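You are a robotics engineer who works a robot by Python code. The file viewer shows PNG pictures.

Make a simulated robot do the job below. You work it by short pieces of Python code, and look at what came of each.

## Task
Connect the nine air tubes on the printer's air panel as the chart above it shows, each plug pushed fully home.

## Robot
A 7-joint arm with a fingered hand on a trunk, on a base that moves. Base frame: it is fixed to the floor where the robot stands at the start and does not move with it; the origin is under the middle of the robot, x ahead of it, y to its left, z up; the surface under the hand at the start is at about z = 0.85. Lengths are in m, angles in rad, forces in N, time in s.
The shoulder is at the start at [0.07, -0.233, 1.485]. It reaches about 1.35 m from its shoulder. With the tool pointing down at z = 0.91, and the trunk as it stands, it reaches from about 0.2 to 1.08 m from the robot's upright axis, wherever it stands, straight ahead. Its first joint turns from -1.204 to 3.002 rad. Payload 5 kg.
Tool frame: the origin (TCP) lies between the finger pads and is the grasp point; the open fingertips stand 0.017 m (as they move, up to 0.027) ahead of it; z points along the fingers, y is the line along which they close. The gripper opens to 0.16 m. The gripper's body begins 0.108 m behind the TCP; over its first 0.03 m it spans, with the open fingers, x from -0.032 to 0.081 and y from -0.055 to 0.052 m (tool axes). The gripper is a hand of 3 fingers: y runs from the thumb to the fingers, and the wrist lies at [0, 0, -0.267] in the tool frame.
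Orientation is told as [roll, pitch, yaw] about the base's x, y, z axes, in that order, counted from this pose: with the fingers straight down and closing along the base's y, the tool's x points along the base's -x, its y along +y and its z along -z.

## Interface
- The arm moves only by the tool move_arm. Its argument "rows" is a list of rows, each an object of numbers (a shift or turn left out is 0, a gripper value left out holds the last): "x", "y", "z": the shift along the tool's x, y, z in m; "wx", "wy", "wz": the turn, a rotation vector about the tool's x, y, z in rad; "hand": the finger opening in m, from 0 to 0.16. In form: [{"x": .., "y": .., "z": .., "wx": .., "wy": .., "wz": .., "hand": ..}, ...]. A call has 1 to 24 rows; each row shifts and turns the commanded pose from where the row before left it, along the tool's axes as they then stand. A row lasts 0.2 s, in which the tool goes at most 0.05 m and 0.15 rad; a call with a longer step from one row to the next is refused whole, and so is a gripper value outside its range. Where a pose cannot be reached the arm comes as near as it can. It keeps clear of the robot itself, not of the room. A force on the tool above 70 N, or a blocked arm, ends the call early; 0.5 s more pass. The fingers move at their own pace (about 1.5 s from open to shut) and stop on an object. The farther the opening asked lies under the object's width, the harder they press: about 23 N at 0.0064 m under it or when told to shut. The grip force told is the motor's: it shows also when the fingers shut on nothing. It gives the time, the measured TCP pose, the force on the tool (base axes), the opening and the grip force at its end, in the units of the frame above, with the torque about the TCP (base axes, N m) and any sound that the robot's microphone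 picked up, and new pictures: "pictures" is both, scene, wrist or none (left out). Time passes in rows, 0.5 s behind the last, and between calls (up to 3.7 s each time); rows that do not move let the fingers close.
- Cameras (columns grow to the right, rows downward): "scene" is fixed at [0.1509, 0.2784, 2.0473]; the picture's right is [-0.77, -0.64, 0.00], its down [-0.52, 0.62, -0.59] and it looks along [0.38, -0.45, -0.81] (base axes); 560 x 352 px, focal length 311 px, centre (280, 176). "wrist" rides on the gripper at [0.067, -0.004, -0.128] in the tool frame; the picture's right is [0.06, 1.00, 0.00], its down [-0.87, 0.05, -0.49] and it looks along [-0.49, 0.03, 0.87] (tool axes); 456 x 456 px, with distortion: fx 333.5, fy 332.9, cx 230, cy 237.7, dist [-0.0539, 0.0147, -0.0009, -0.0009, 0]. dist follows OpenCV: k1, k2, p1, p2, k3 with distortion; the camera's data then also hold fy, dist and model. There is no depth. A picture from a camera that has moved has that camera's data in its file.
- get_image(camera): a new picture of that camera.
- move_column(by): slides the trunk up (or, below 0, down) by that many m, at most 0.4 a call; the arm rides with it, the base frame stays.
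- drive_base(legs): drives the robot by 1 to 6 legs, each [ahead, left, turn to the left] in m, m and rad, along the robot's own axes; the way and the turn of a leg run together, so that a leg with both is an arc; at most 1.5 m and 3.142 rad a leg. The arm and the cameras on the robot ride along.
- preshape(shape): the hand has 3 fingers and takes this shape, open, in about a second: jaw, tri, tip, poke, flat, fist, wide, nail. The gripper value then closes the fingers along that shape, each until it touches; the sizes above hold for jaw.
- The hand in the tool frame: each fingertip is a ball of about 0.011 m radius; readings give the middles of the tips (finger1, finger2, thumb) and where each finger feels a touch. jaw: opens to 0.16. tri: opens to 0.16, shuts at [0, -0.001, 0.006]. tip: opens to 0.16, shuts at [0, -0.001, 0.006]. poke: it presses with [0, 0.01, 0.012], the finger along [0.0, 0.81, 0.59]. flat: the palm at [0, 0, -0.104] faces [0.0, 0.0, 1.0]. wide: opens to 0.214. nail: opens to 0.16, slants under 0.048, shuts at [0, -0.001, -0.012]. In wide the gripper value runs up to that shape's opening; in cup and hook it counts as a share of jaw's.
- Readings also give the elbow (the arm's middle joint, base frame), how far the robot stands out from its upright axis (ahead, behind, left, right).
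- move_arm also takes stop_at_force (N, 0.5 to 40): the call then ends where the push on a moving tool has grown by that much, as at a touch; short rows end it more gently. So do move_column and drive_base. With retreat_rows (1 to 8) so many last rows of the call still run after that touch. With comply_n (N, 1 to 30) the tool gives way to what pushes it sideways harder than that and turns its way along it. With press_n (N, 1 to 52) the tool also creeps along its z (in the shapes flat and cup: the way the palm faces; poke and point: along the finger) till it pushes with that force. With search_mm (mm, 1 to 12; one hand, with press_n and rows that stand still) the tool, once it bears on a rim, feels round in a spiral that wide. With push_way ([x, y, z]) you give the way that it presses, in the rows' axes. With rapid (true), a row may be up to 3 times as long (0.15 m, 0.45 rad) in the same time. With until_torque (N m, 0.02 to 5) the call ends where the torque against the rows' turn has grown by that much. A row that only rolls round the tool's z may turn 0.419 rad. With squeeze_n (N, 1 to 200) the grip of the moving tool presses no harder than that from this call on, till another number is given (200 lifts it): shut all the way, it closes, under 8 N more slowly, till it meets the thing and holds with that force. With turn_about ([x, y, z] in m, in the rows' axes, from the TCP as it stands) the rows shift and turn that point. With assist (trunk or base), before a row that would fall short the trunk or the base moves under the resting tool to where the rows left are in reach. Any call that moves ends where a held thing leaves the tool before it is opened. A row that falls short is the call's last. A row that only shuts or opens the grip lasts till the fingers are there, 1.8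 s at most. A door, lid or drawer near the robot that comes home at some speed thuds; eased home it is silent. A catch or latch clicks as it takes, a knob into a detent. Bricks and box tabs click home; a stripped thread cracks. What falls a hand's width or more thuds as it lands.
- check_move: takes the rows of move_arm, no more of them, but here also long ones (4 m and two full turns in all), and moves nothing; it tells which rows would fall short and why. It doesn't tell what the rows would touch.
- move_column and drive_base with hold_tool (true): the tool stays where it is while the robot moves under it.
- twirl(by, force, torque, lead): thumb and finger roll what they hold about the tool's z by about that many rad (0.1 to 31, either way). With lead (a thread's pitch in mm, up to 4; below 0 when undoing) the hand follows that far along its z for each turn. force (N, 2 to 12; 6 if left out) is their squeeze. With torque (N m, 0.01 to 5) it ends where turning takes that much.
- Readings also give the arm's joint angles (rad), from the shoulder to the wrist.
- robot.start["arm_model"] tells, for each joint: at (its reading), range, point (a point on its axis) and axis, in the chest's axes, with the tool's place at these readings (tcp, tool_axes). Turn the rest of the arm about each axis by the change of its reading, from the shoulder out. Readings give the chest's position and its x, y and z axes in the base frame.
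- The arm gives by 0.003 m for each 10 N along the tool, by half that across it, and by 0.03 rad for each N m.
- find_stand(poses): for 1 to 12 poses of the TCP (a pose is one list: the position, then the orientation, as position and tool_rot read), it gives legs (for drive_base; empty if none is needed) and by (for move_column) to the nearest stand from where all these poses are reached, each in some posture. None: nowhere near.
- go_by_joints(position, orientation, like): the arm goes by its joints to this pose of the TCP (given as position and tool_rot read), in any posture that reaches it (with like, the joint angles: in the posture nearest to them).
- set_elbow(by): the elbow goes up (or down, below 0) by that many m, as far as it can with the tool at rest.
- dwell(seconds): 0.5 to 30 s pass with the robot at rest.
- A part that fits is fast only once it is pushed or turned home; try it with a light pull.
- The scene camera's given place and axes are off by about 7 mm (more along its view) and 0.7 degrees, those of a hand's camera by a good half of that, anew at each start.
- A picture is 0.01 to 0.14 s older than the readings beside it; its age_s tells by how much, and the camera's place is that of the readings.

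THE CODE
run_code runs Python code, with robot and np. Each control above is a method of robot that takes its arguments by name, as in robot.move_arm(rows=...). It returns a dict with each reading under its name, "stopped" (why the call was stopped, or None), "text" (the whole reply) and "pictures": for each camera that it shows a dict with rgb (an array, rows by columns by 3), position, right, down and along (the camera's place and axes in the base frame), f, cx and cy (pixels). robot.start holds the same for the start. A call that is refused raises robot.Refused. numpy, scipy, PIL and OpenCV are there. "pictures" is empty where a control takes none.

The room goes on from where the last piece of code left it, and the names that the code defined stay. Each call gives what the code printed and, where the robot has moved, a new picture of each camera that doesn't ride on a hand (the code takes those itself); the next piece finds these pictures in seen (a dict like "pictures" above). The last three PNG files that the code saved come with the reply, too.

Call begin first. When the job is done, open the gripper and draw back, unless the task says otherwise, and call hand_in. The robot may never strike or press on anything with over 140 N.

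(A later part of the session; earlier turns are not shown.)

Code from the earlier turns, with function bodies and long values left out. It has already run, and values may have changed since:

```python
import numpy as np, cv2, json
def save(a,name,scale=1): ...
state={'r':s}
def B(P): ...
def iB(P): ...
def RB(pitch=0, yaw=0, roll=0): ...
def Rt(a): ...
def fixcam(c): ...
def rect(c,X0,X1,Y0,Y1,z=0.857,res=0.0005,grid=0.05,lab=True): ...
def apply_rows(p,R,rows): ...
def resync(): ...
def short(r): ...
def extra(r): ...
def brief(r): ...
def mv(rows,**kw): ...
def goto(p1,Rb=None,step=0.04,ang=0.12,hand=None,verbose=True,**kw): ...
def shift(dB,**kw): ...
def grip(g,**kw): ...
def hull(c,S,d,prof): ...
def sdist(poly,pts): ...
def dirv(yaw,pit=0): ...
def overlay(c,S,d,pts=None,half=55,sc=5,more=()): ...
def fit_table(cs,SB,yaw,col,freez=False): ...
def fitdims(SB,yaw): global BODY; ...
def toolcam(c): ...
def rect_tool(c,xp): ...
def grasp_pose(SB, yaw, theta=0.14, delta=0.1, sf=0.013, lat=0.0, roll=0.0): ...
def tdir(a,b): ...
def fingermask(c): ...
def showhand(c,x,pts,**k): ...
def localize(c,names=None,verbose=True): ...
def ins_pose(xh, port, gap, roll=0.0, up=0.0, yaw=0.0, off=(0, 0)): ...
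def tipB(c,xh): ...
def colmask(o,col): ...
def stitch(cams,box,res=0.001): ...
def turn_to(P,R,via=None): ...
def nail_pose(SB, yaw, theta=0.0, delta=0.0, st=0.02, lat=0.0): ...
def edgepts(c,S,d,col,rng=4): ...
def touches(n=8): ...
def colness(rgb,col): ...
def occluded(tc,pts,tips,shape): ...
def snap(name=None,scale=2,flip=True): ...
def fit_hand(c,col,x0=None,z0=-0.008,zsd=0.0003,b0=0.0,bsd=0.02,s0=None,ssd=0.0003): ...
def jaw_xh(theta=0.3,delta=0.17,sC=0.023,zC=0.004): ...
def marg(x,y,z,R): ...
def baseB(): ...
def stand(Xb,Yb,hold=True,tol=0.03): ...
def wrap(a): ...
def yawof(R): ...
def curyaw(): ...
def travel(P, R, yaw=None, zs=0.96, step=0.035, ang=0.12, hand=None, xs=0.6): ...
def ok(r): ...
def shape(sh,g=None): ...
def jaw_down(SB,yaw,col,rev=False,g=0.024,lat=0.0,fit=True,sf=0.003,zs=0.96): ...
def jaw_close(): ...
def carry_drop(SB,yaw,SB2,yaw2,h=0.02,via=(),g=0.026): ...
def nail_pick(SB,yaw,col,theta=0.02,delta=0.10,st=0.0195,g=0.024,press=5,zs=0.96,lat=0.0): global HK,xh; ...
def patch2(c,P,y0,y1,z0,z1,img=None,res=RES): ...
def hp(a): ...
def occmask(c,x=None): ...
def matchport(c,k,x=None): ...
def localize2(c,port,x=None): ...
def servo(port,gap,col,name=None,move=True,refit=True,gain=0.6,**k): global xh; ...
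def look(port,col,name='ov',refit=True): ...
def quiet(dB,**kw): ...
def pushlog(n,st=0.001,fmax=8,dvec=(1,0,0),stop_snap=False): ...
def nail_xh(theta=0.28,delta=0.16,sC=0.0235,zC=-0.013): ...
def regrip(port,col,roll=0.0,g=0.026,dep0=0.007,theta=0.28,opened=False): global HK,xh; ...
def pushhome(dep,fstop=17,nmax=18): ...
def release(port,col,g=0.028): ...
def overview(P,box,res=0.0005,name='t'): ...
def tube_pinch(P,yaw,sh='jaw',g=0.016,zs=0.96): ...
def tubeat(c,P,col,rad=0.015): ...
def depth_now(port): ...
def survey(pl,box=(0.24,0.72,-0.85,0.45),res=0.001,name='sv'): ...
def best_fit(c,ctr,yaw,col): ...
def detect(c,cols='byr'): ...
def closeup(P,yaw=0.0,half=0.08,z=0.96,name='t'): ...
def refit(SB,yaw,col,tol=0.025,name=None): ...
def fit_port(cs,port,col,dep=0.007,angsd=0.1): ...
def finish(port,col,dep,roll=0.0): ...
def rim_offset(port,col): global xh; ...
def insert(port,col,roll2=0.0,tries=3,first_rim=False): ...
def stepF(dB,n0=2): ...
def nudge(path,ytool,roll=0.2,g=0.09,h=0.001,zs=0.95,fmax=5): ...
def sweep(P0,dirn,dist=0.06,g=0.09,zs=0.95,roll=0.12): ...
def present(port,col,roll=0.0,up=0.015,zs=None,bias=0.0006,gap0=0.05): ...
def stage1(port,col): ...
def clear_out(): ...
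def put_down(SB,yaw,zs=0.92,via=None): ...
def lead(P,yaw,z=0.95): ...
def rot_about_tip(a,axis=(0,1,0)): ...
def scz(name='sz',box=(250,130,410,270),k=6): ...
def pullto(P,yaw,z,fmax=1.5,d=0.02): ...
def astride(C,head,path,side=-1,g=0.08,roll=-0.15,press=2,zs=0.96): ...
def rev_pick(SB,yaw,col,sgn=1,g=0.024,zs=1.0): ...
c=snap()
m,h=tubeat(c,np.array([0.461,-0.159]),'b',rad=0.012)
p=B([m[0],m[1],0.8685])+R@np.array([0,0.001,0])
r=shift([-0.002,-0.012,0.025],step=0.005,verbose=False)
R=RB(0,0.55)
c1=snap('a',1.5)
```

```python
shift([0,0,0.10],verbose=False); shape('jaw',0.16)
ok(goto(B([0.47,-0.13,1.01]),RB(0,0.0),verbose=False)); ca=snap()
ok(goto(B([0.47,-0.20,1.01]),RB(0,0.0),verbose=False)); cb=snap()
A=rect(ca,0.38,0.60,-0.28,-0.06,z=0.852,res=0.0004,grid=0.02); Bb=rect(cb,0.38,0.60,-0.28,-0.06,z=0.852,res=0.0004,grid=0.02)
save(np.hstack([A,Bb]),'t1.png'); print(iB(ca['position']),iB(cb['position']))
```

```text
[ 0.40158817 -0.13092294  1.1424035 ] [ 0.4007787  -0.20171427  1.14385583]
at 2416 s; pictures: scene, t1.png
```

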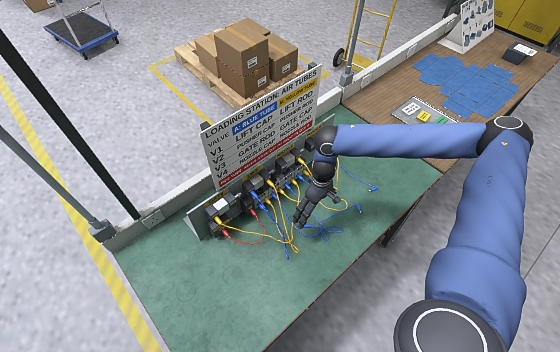

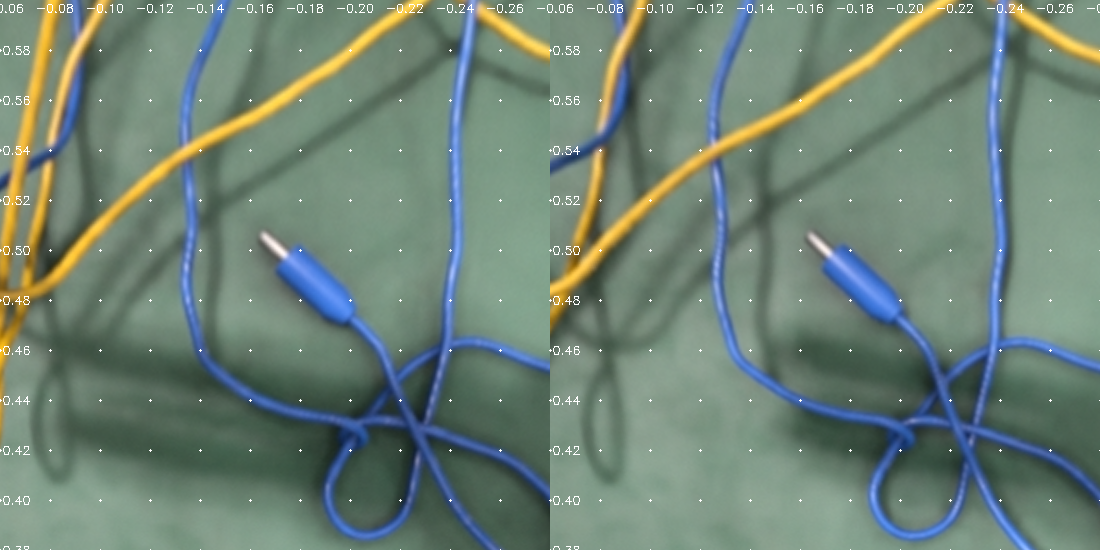

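```python
shape('nail',0.022); R=RB(0,0.25)
ok(goto(B([0.470,-0.136,0.93]),R,verbose=False))
r=goto(B([0.470,-0.136,0.856]),R,step=0.006,stop_at_force=3,verbose=False); c1=snap('a',1.5)
r=mv([{'hand':0.001}]+[{}]*3,squeeze_n=3); print(brief(r),r['fingertips'])
r=shift([0,0,0.025],step=0.005,verbose=False); c1=snap('b',1.5)
```

```text
B [ 0.4704 -0.1342  0.8562] F [-0.2  0.5  0.5] T [-0.01 -0.    0.02] gap 0.0001 grip 2.8 stop None {'mean force': [-0.27, 0.14, 0.03]} [[0.0146, 0.0067, -0.011], [-0.0153, 0.0068, -0.011], [0.0, -0.0122, -0.0118]]
at 2428 s; pictures: scene, a.png, b.png
```

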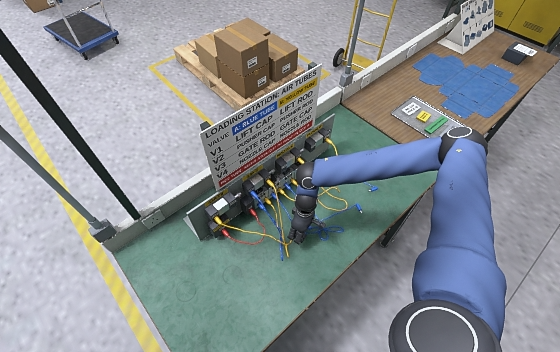

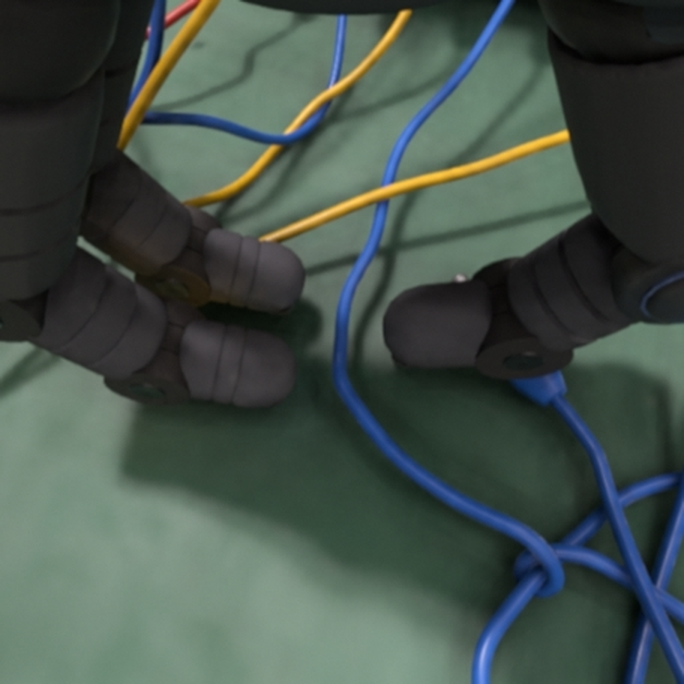

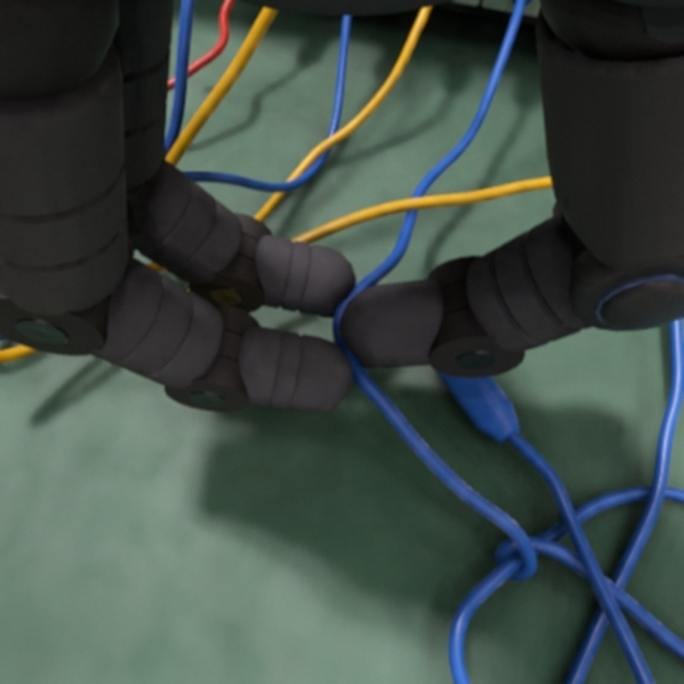

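```python
ok(goto(B([0.478,-0.165,0.897]),RB(0,0.3),step=0.008,verbose=False)); 
ok(goto(B([0.490,-0.205,0.895]),RB(0,0.35),step=0.008,verbose=False)); c1=snap('a',1.5)
r=goto(B([0.500,-0.252,0.885]),RB(0,0.4),step=0.008,verbose=False); print(brief(r)); c1=snap('b',1.5)
```

```text
B [ 0.5006 -0.253   0.8843] F [0.7 0.1 0.9] T [ 0.03 -0.03 -0.02] gap 0.0001 grip 3.0 stop None {}
at 2434 s; pictures: scene, a.png, b.png
```

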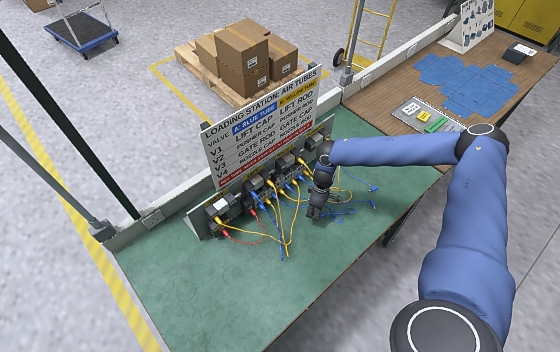

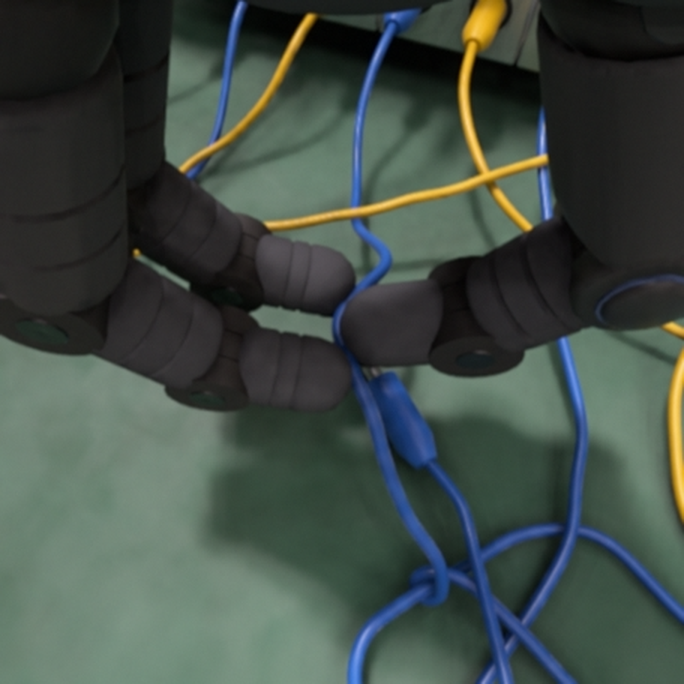

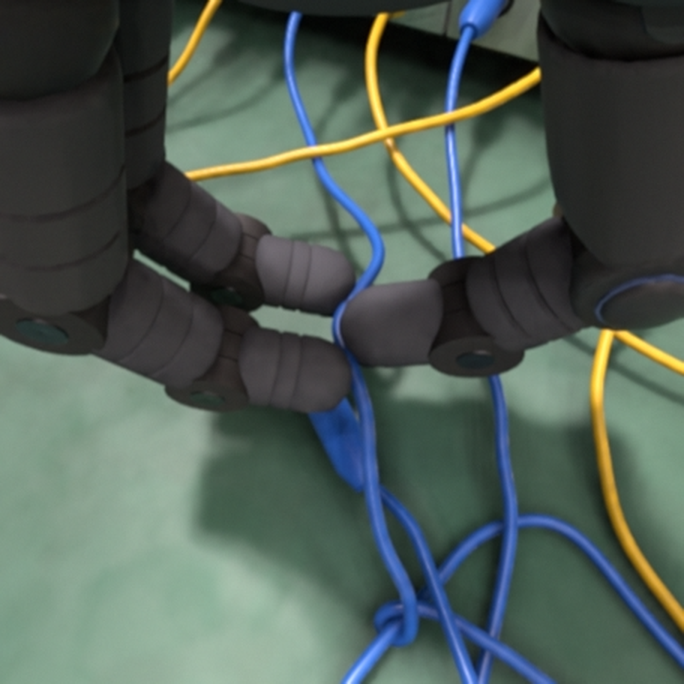

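```python
save(rect(c1,0.39,0.63,-0.36,-0.12,z=0.8565,res=0.0003,grid=0.02),'t1.png'); print(iB(c1['position']))
```

```text
[ 0.43809897 -0.28198015  1.01729851]
at 2434 s; pictures: t1.png
```

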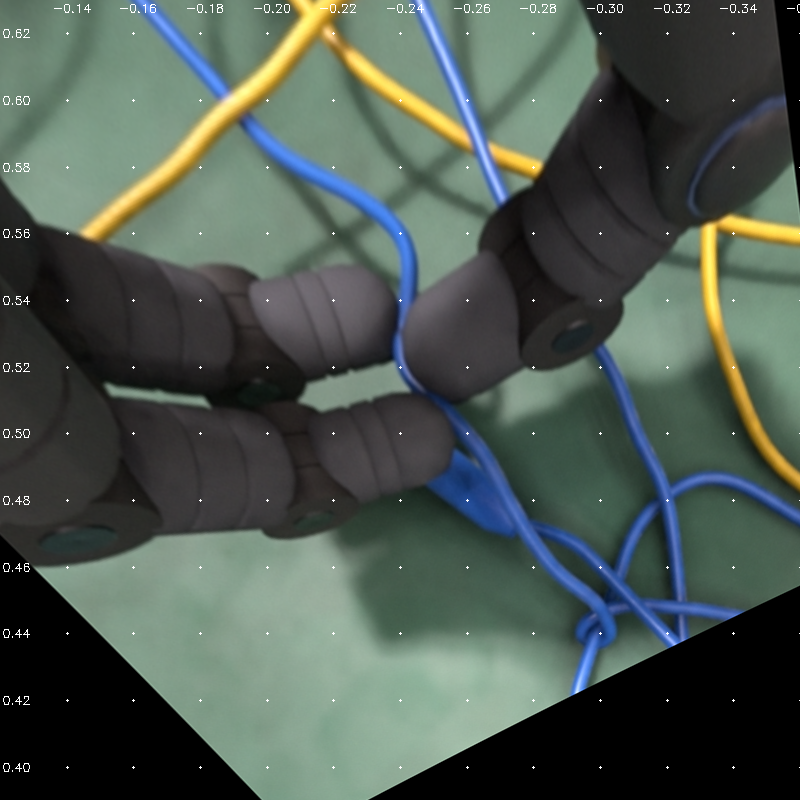

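```python
r=goto(B([0.527,-0.283,0.885]),RB(0,-0.2),step=0.006,ang=0.06,verbose=False); print(brief(r)); c1=snap('b',1.5)
save(rect(c1,0.39,0.63,-0.38,-0.14,z=0.8565,res=0.0003,grid=0.02),'t1.png'); print(iB(c1['position']))
```

```text
B [ 0.5279 -0.2831  0.8863] F [0.6 1.  0.6] T [0.   0.   0.01] gap 0.0001 grip 3.3 stop None {}
[ 0.45968095 -0.27068348  1.01864861]
at 2436 s; pictures: scene, b.png, t1.png
```

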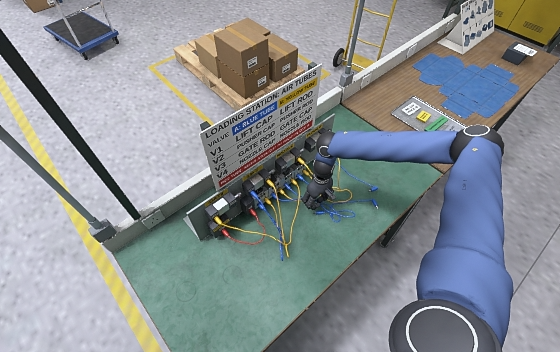

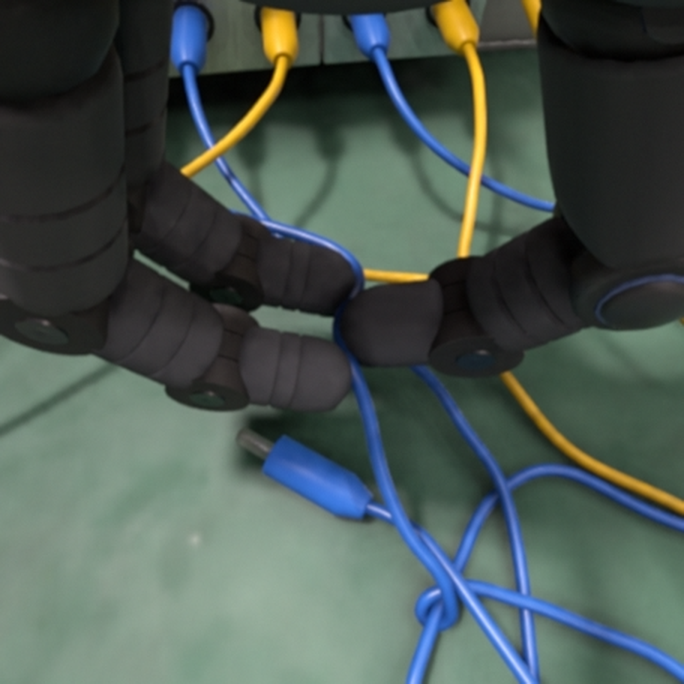

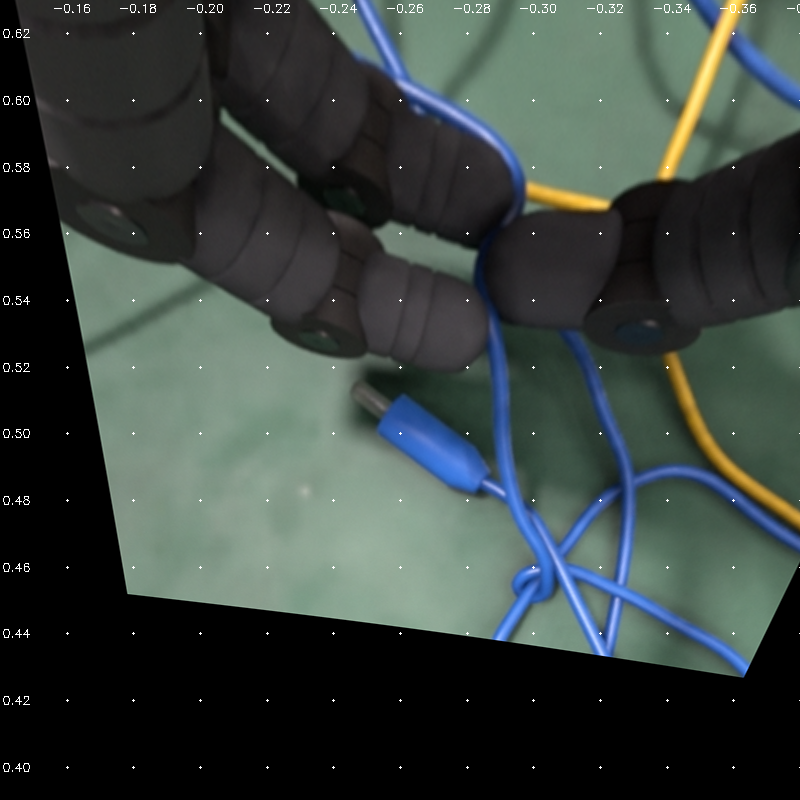

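```python
r=goto(B([0.542,-0.288,0.875]),RB(0,-0.1),step=0.005,ang=0.06,verbose=False)
r=goto(B([0.542,-0.290,0.855]),RB(0,-0.1),step=0.004,stop_at_force=3,verbose=False); print(brief(r)); c1=snap('a',1.5)
grip(0.02); c1=snap('b',1.5); shift([0,0,0.14],step=0.015,verbose=False)
shape('jaw',0.16)
ok(goto(B([0.48,-0.26,1.01]),RB(0,0.0),verbose=False)); c=snap()
save(rect(c,0.35,0.63,-0.42,-0.12,z=0.8565,res=0.0004,grid=0.02),'t1.png'); print(detect(c,'b'))
```

```text
B [ 0.5415 -0.2896  0.8554] F [0.4 1.3 0.5] T [-0.04 -0.04 -0.02] gap 0.0001 grip 3.1 stop None {}
[('b', array([ 0.4459, -0.3083]), -2.199, 0.75)]
at 2444 s; pictures: scene, a.png, b.png, t1.png
```

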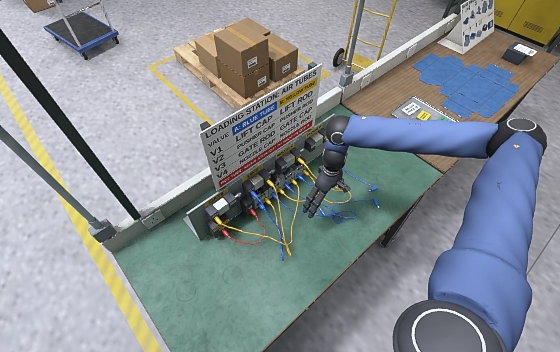

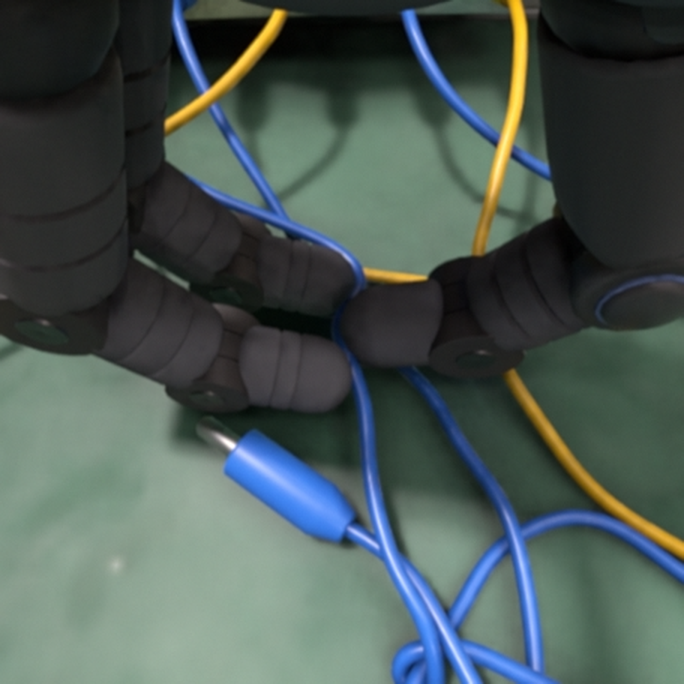

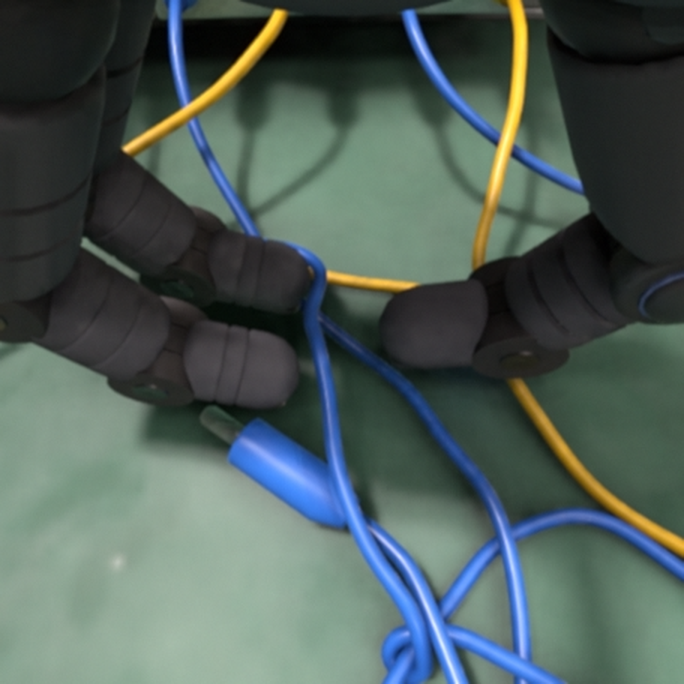

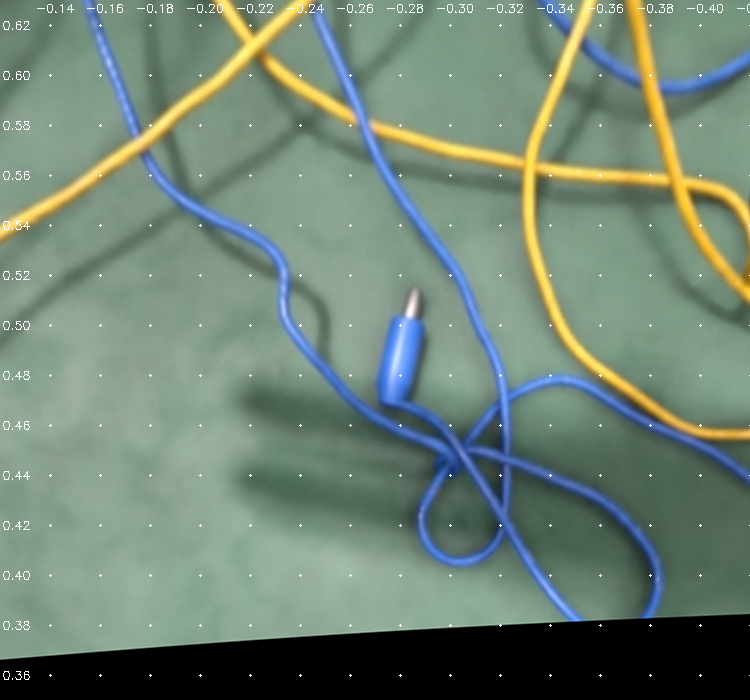

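```python
nudge([(0.495,-0.304),(0.503,-0.277),(0.495,-0.255),(0.478,-0.243),(0.464,-0.240),(0.485,-0.250),(0.502,-0.272)],0.5,roll=0.15,g=0.12,h=0.001,zs=1.0)
shape('jaw',0.16)
ok(travel(B([0.47,-0.26,1.01]),RB(0,0.0),yaw=0,zs=1.01)); c=snap()
save(rect(c,0.35,0.63,-0.42,-0.12,z=0.8565,res=0.0004,grid=0.02),'t1.png'); print(detect(c,'b'))
```

```text
touch height 0.0003 None [0.4 0.1 0.6]
[]
at 2468 s; pictures: scene, t1.png
```

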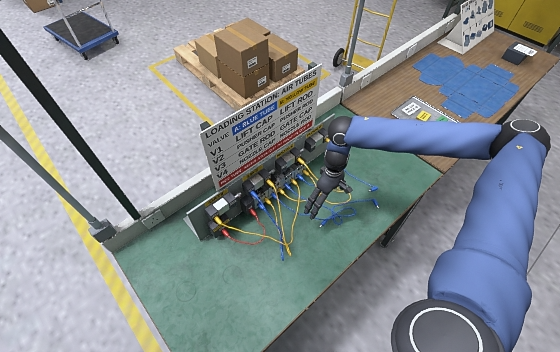

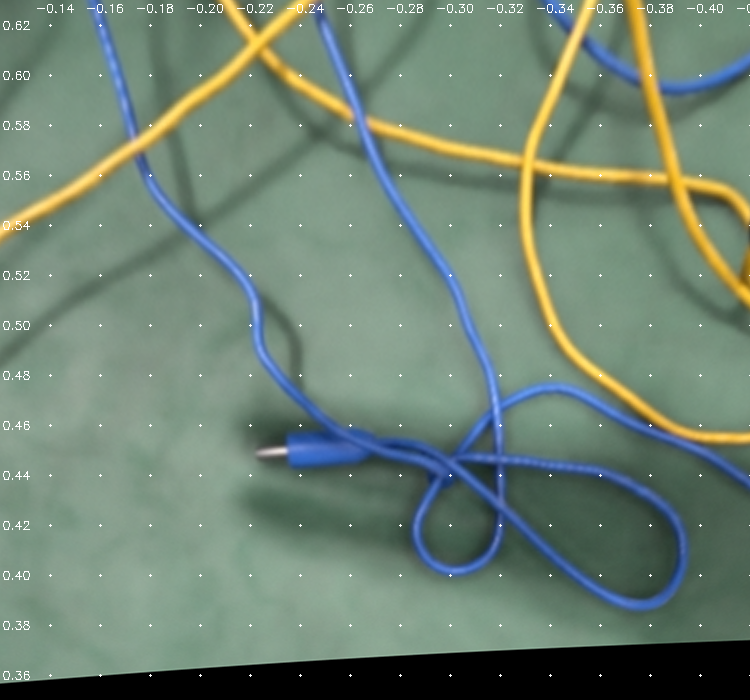

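```python
nudge([(0.469,-0.221),(0.460,-0.226),(0.447,-0.227),(0.437,-0.230)],2.4,roll=0.25,g=0.12,h=0.001,zs=1.0)
shape('jaw',0.16)
ok(travel(B([0.46,-0.26,0.99]),RB(0,0.0),yaw=0,zs=0.99)); c=snap()
save(rect(c,0.37,0.55,-0.36,-0.18,z=0.8565,res=0.00025,grid=0.02),'t1.png'); print(detect(c,'b'))
```

```text
touch height -0.0003 None [ 0.2 -0.1  0.5]
[('b', array([ 0.4504, -0.2899]), -1.799, 0.86)]
at 2494 s; pictures: scene, t1.png
```

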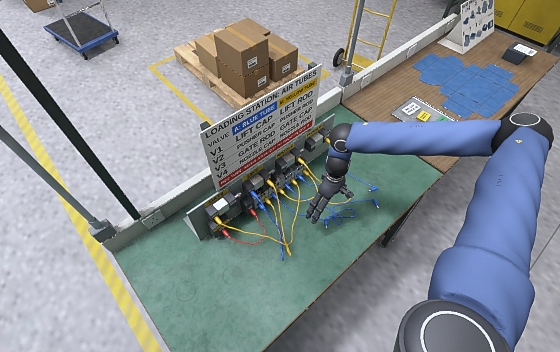

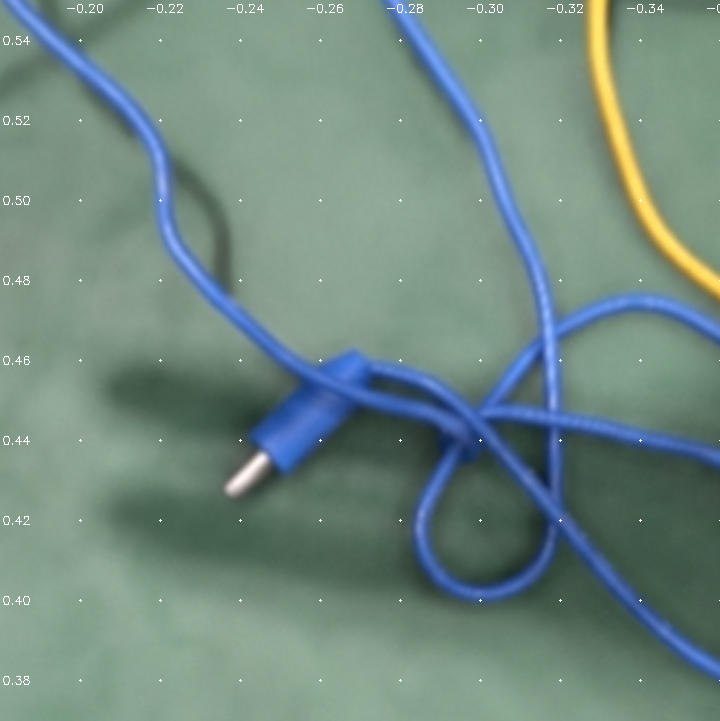

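```python
SB=np.array([0.4355,-0.247]); yw=2.37
shape('nail',0.022); p,R=nail_pose(SB,yw,0.0,-0.05,0.007,0.0)
ok(travel(p+[0,0,0.03],R,yaw=yw-0.05,zs=0.99)); c1=snap('a',1.5)
save(rect(c1,0.39,0.49,-0.31,-0.21,z=0.8565,res=0.00015,grid=0.01),'t1.png')
print(np.round(iB(p),4),[np.round(iB(p+R@np.array(t)),4) for t in state['r']['fingertips']])
```

```text
[ 0.4381 -0.2529  0.8485] [array([ 0.4325, -0.2783,  0.8601]), array([ 0.412 , -0.2572,  0.861 ]), array([ 0.455 , -0.2368,  0.8612])]
at 2504 s; pictures: scene, a.png, t1.png
```

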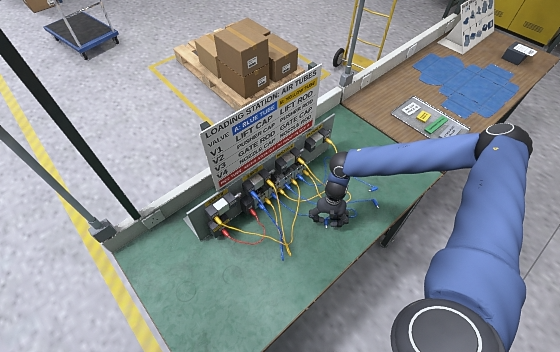

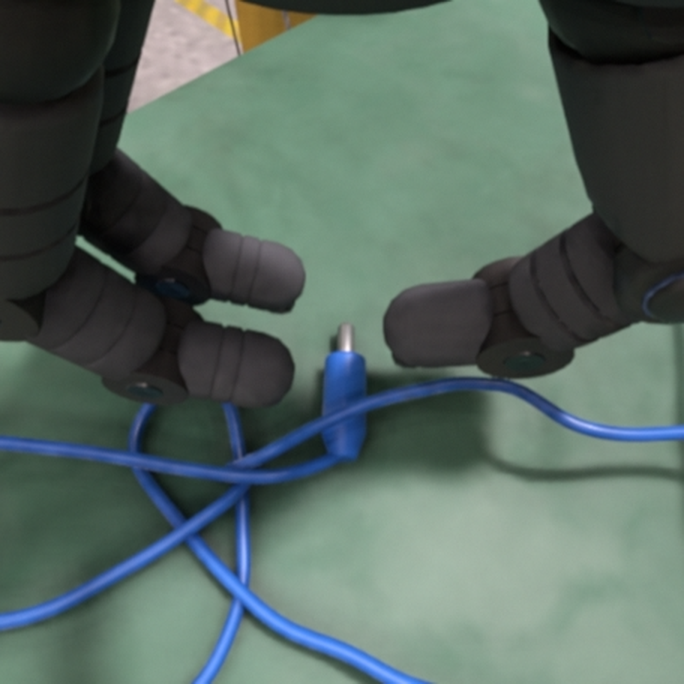

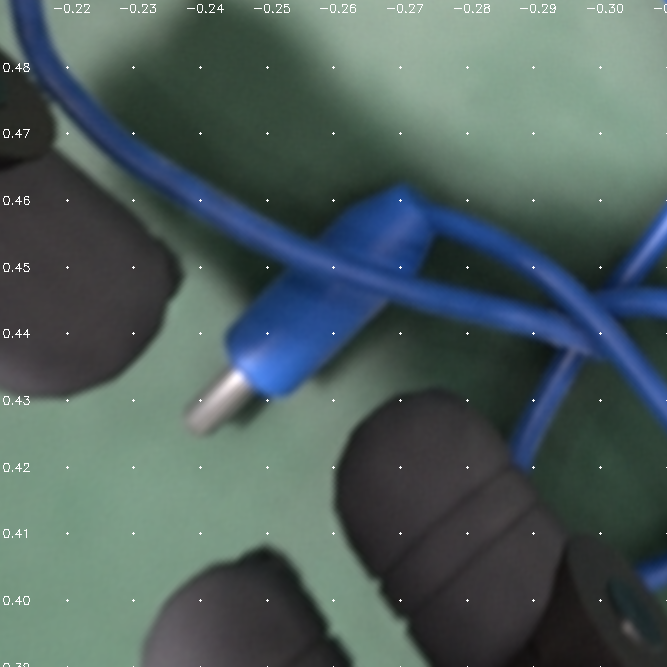

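```python
SB=np.array([0.4352,-0.2485]); yw=2.41
p,R=nail_pose(SB,yw,0.0,-0.05,0.0065,0.0)
ok(goto(p+[0,0,0.018],R,step=0.006,verbose=False))
r=goto(p+[0,0,0.002],R,step=0.003,stop_at_force=4,verbose=False)
r=mv([{}]*8,press_n=5); print('down',brief(r)); c1=snap('a',1.5)
```

```text
down B [ 0.4369 -0.2549  0.8484] F [ 0.5 -1.3  4.9] T [-0.11  0.    0.03] gap 0.0226 grip 0.2 stop None {'mean force': [-0.08, -0.66, 3.24], 'touch': [[0.016, 0.0179, -0.0019], [-0.0144, 0.0207, -0.0011], None]}
at 2508 s; pictures: scene, a.png
```

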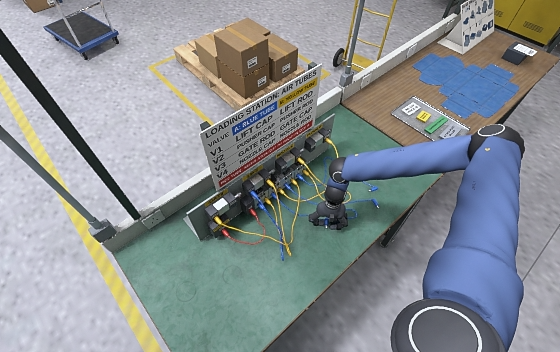

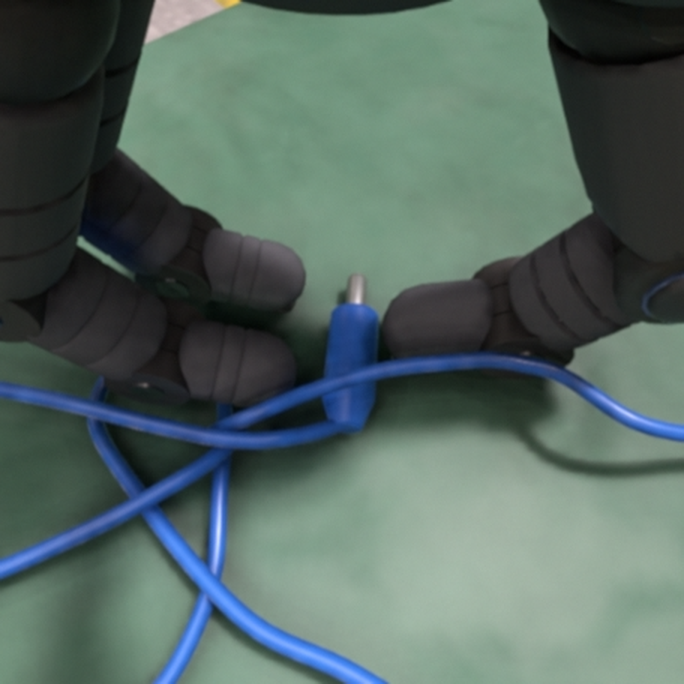

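```python
r=mv([{'hand':0.0}]+[{}]*5,squeeze_n=5,press_n=5); print('shut',brief(r))
r=shift([0,0,0.005],step=0.003,verbose=False); print('lift',brief(r)); c1=snap('a',1.5)
u=dirv(2.2); r=shift(0.04*u,step=0.004,verbose=False); print(brief(r)); c1=snap('b',1.5)
```

```text
shut B [ 0.4365 -0.2547  0.8484] F [-1.8 -0.2  4.7] T [-0.07  0.02 -0.03] gap 0.0075 grip 4.8 stop None {'mean force': [-0.93, -0.66, 4.84], 'touch': [[0.015, 0.0061, -0.0093], [-0.0164, 0.0058, -0.0072], [0.0012, -0.0089, -0.0092]]}
lift B [ 0.4374 -0.2531  0.8518] F [-0.9 -0.3 -0.7] T [ 0.03  0.01 -0.02] gap 0.0069 grip 5.0 stop None {'touch': [[0.015, 0.0042, -0.0094], [-0.0166, 0.0036, -0.0096], [0.0013, -0.0072, -0.0095]]}
B [ 0.4124 -0.2224  0.8516] F [-0.6 -0.8 -0.1] T [-0.03 -0.03 -0.01] gap 0.0068 grip 5.1 stop None {'touch': [[0.015, 0.0056, -0.0094], [-0.0155, 0.0044, -0.009], [0.0013, -0.0071, -0.0097]]}
at 2513 s; pictures: scene, a.png, b.png
```

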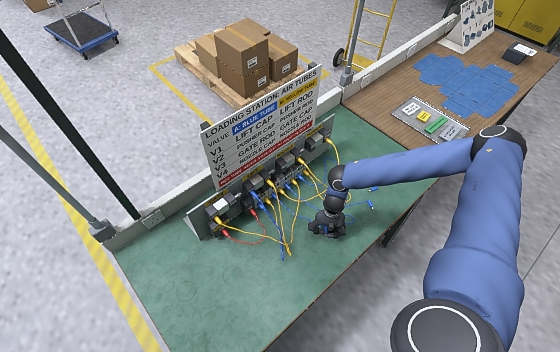

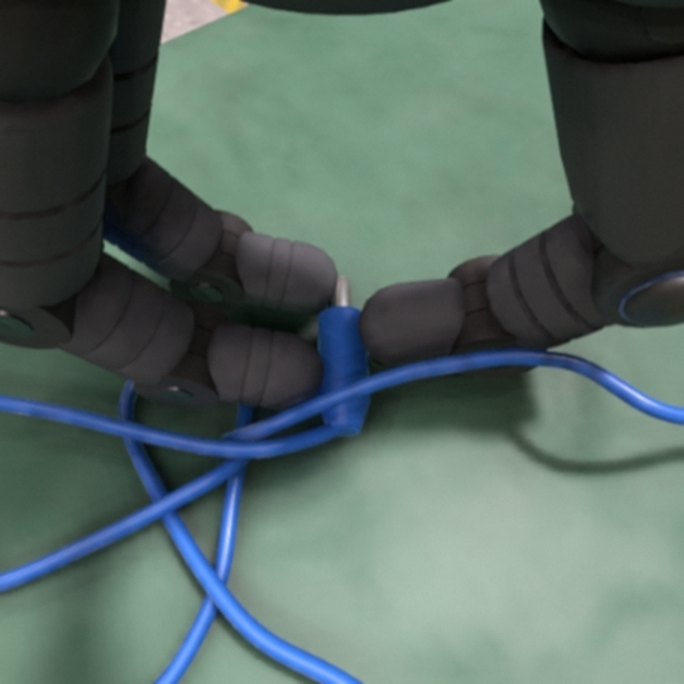

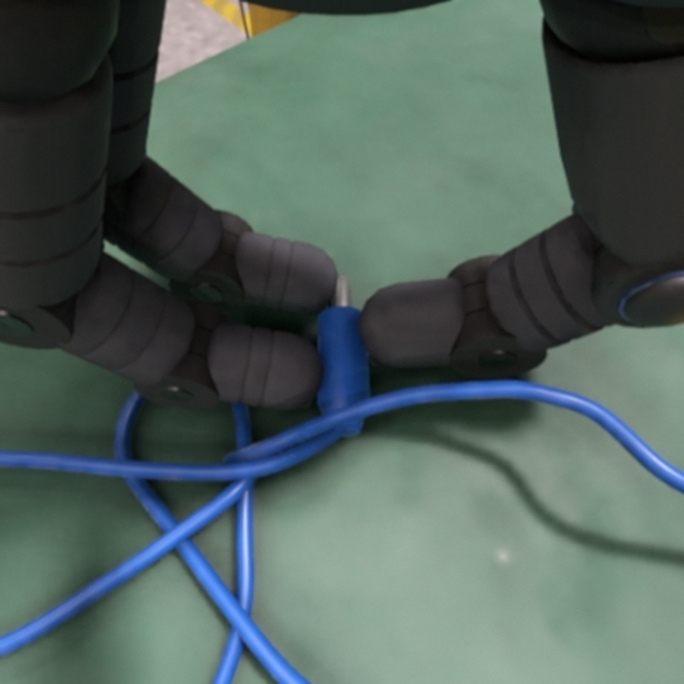

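```python
stand(-0.10,0.24)
lead((0.385,-0.20),2.6,z=0.862)
pullto((0.31,-0.185),2.95,0.87,d=0.02,fmax=1.5)
c1=snap('b',1.5); scz()
```

```text
base [-0.107  0.239] tool [ 0.413 -0.222  0.851] None [] [1.059, 1.227, -1.717, 1.965, -1.033, -0.389, -1.696]
lead [ 0.385 -0.2    0.862] [-0.  -0.5 -1.1] 0.0068 5.0 True
[ 0.365 -0.196  0.864] [ 0.1  0.  -0.3] 0.0068 [True, True, True]
[ 0.349 -0.193  0.866] [ 0.2 -0.1 -0.4] 0.0068 [True, True, True]
[ 0.33  -0.189  0.867] [ 0.7 -0.2 -0.1] 0.0066 [True, True, True]
[ 0.31  -0.183  0.87 ] [1. 0. 0.] 0.0039 [True, True, True]
at 2525 s; pictures: scene, b.png, sz.png
```

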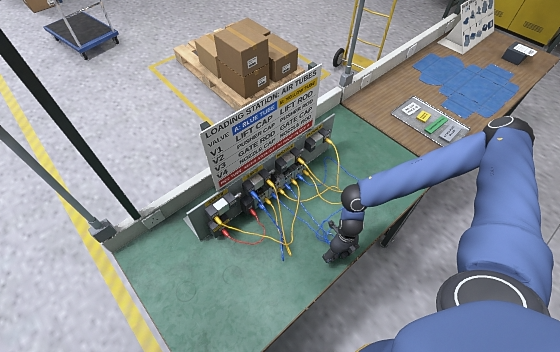

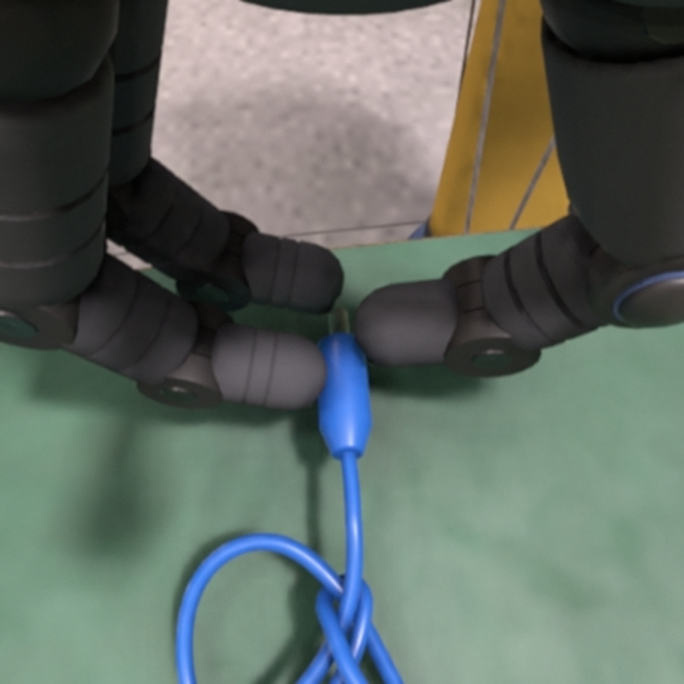

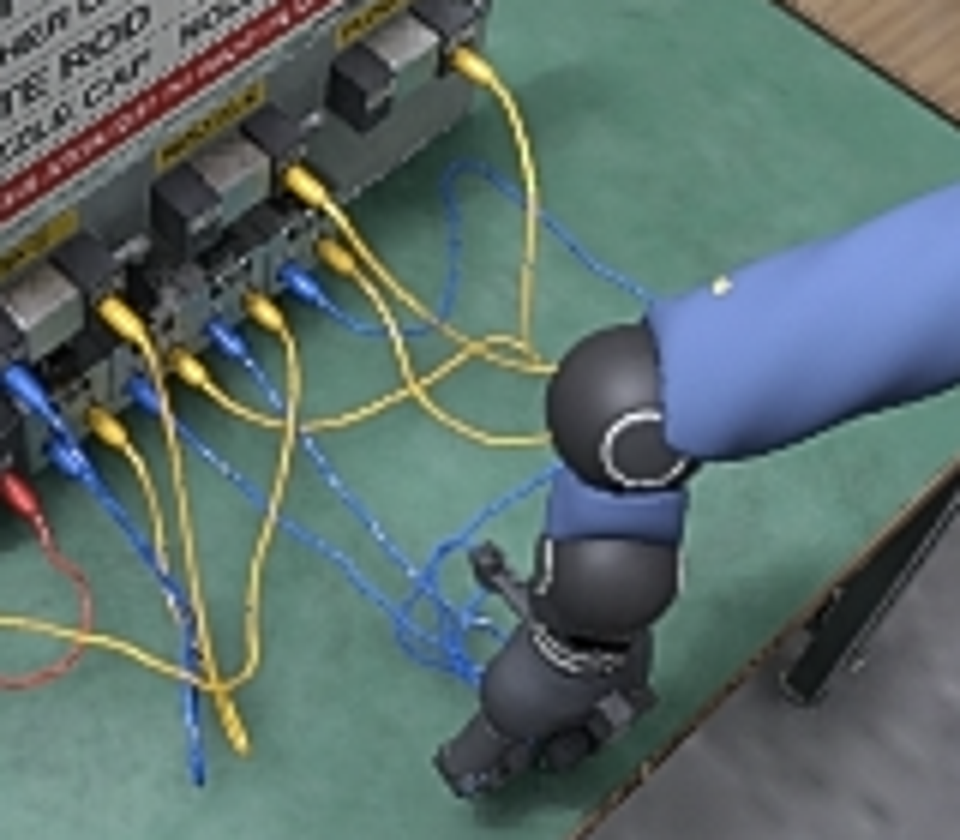

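```python
r=goto(B([0.316,-0.184,0.851]),step=0.004,stop_at_force=3,verbose=False); grip(0.026); c1=snap('a',1.5); shift([0,0,0.10],step=0.02,verbose=False)
shape('jaw',0.16)
ok(travel(B([0.42,-0.20,1.0]),RB(0,0.0),yaw=0,zs=1.0)); c=snap()
save(rect(c,0.29,0.53,-0.34,-0.10,z=0.8565,res=0.0003,grid=0.02),'t1.png'); print(detect(c,'b'))
```

```text
B [ 0.3146 -0.1842  0.8535] F [ 1.9 -0.3  0.1] T [ 0.01  0.   -0.02] gap 0.0037 grip 5.3 stop stopped in row 5: the force on the tool changed by as much as was asked; the commanded pose now lies on the row's line, as far along as the tool got {'touch': [[0.0121, 0.0053, -0.0065], [-0.0092, 0.0037, -0.0023], [0.0065, -0.0072, -0.0027]], 'stopped in row 5': "the force on the tool changed by as much as was asked; the commanded pose now lies on the row's line, as far along as the tool got"}
[('b', array([ 0.4154, -0.3554]), 2.73, 0.45), ('b', array([ 0.3838, -0.1836]), 2.526, 0.79), ('b', array([ 0.3244, -0.1798]), -3.046, 0.2)]
at 2538 s; pictures: scene, a.png, t1.png
```

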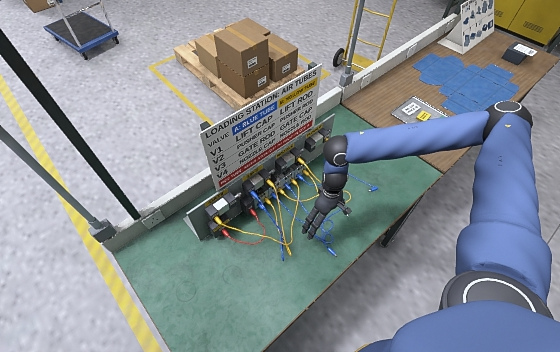

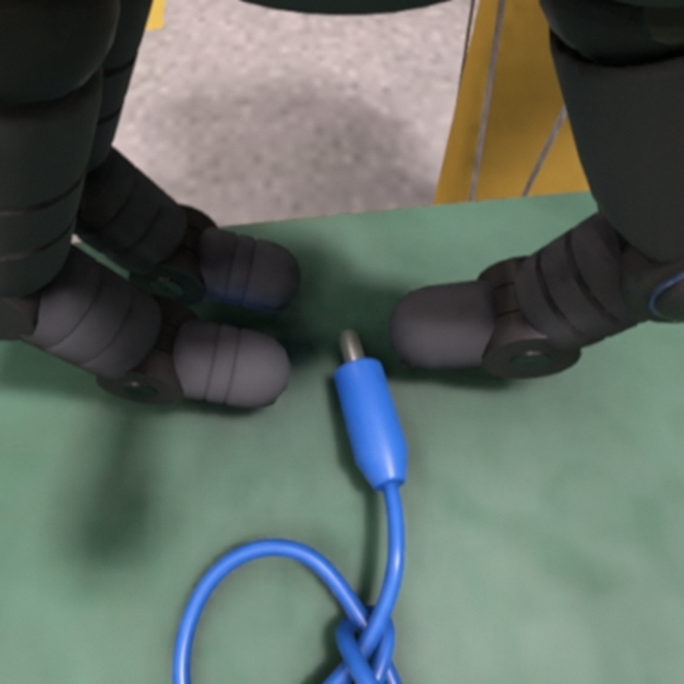

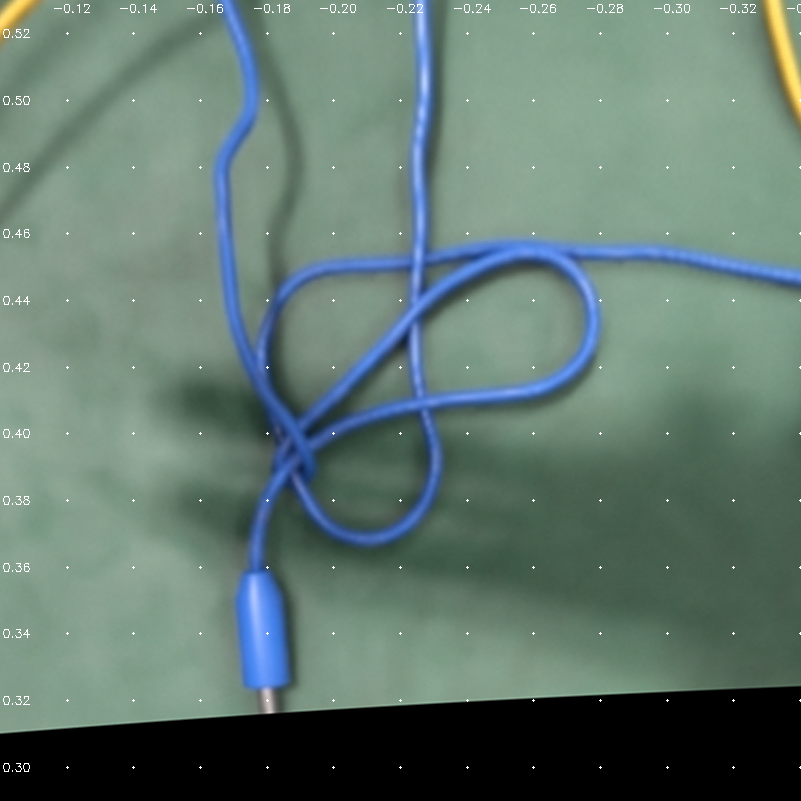

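```python
nail_pick((0.3244,-0.1798),3.237,'b',st=0.019,zs=0.99)
c1=snap('a',1.5)
```

```text
plug [ 0.3245 -0.1814  0.8565  3.2175] err 0.27 n 92
plug [ 0.3241 -0.181   0.8565  3.2186] err 0.45 n 112
down B [ 0.346  -0.1813  0.8503] F [ 0.7 -0.3  4.6] T [-0.11 -0.18  0.  ] gap 0.0241 grip 0.0 stop None {'mean force': [0.26, -0.42, 3.34]}
shut B [ 0.3461 -0.1815  0.85  ] F [ 0.7 -1.4  6.7] T [-0.09 -0.1  -0.02] gap 0.0081 grip 5.1 stop None {'mean force': [-0.12, -1.57, 4.92], 'touch': [[0.0129, 0.0059, -0.0109], [-0.0141, 0.0044, -0.0089], [-0.0008, -0.0071, -0.0101]]}
on bench [-0.0167 -0.0032 -0.0087 -0.2137  0.0224]
lift B [ 0.3452 -0.1814  0.864 ] F [ 0.6 -0.2 -0.7] T [-0.02  0.05  0.  ] gap 0.0077 grip 4.9 stop None {'touch': [[0.0128, 0.0056, -0.0099], [-0.0142, 0.0036, -0.0085], [-0.0008, -0.0073, -0.0107]]}
lifted [-0.0168 -0.0031 -0.0083 -0.2061  0.0227]
at 2558 s; pictures: scene, ov.png, a.png
```

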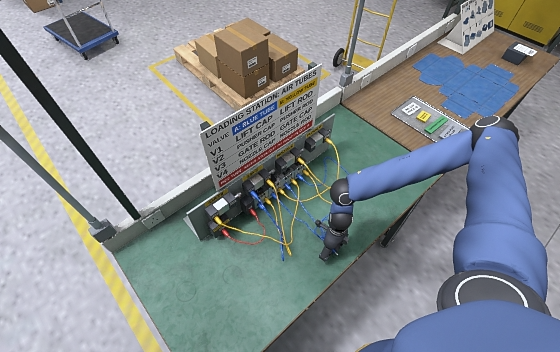

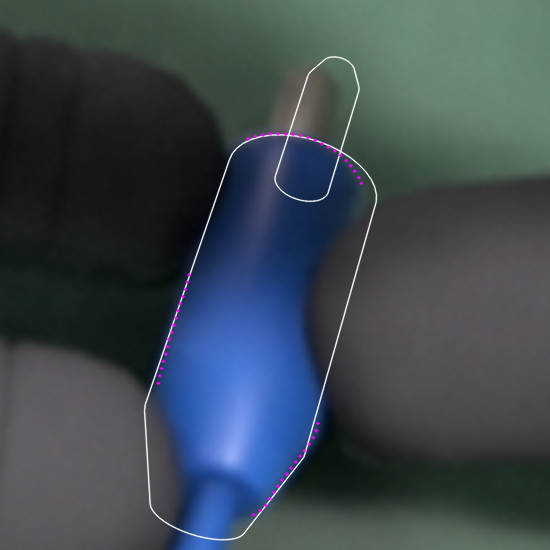

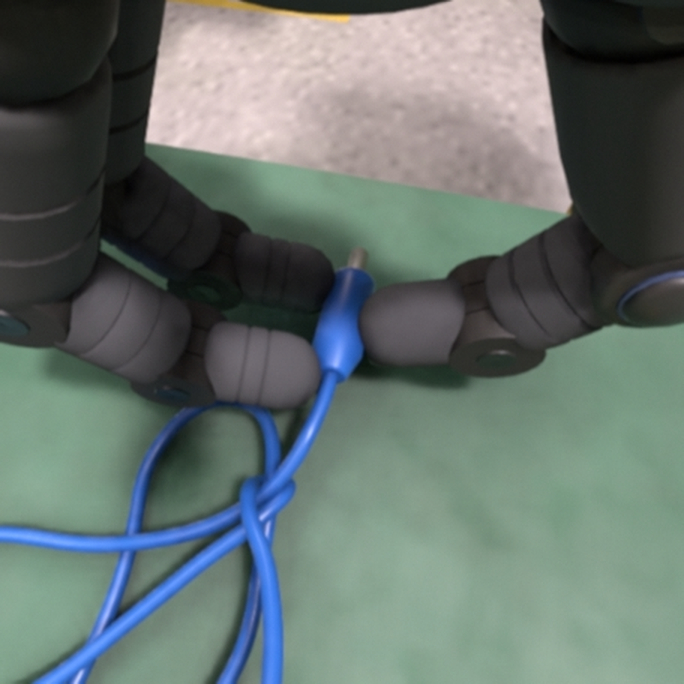

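```python
mv([{}]*3,squeeze_n=8)
pullto((0.26,-0.18),3.3,0.875,d=0.012,fmax=2.5)
c1=snap('a',1.5); scz(box=(250,150,410,290))
```

```text
[ 0.336 -0.182  0.865] [ 0.5  0.2 -0.2] 0.007 [True, True, True]
[ 0.325 -0.18   0.868] [ 0.5  0.  -0.3] 0.007 [True, True, True]
[ 0.314 -0.181  0.869] [ 1.   0.1 -0.4] 0.007 [True, True, True]
[ 0.303 -0.18   0.869] [ 1.   0.  -0.2] 0.007 [True, True, True]
[ 0.293 -0.18   0.872] [ 0.6  0.5 -0.5] 0.007 [True, True, True]
[ 0.28  -0.18   0.872] [ 0.9  0.2 -0.4] 0.007 [True, True, True]
[ 0.27  -0.18   0.873] [ 0.8 -0.  -0.2] 0.007 [True, True, True]
[ 0.259 -0.182  0.876] [ 0.8 -0.1 -0.3] 0.007 [True, True, True]
at 2575 s; pictures: scene, a.png, sz.png
```

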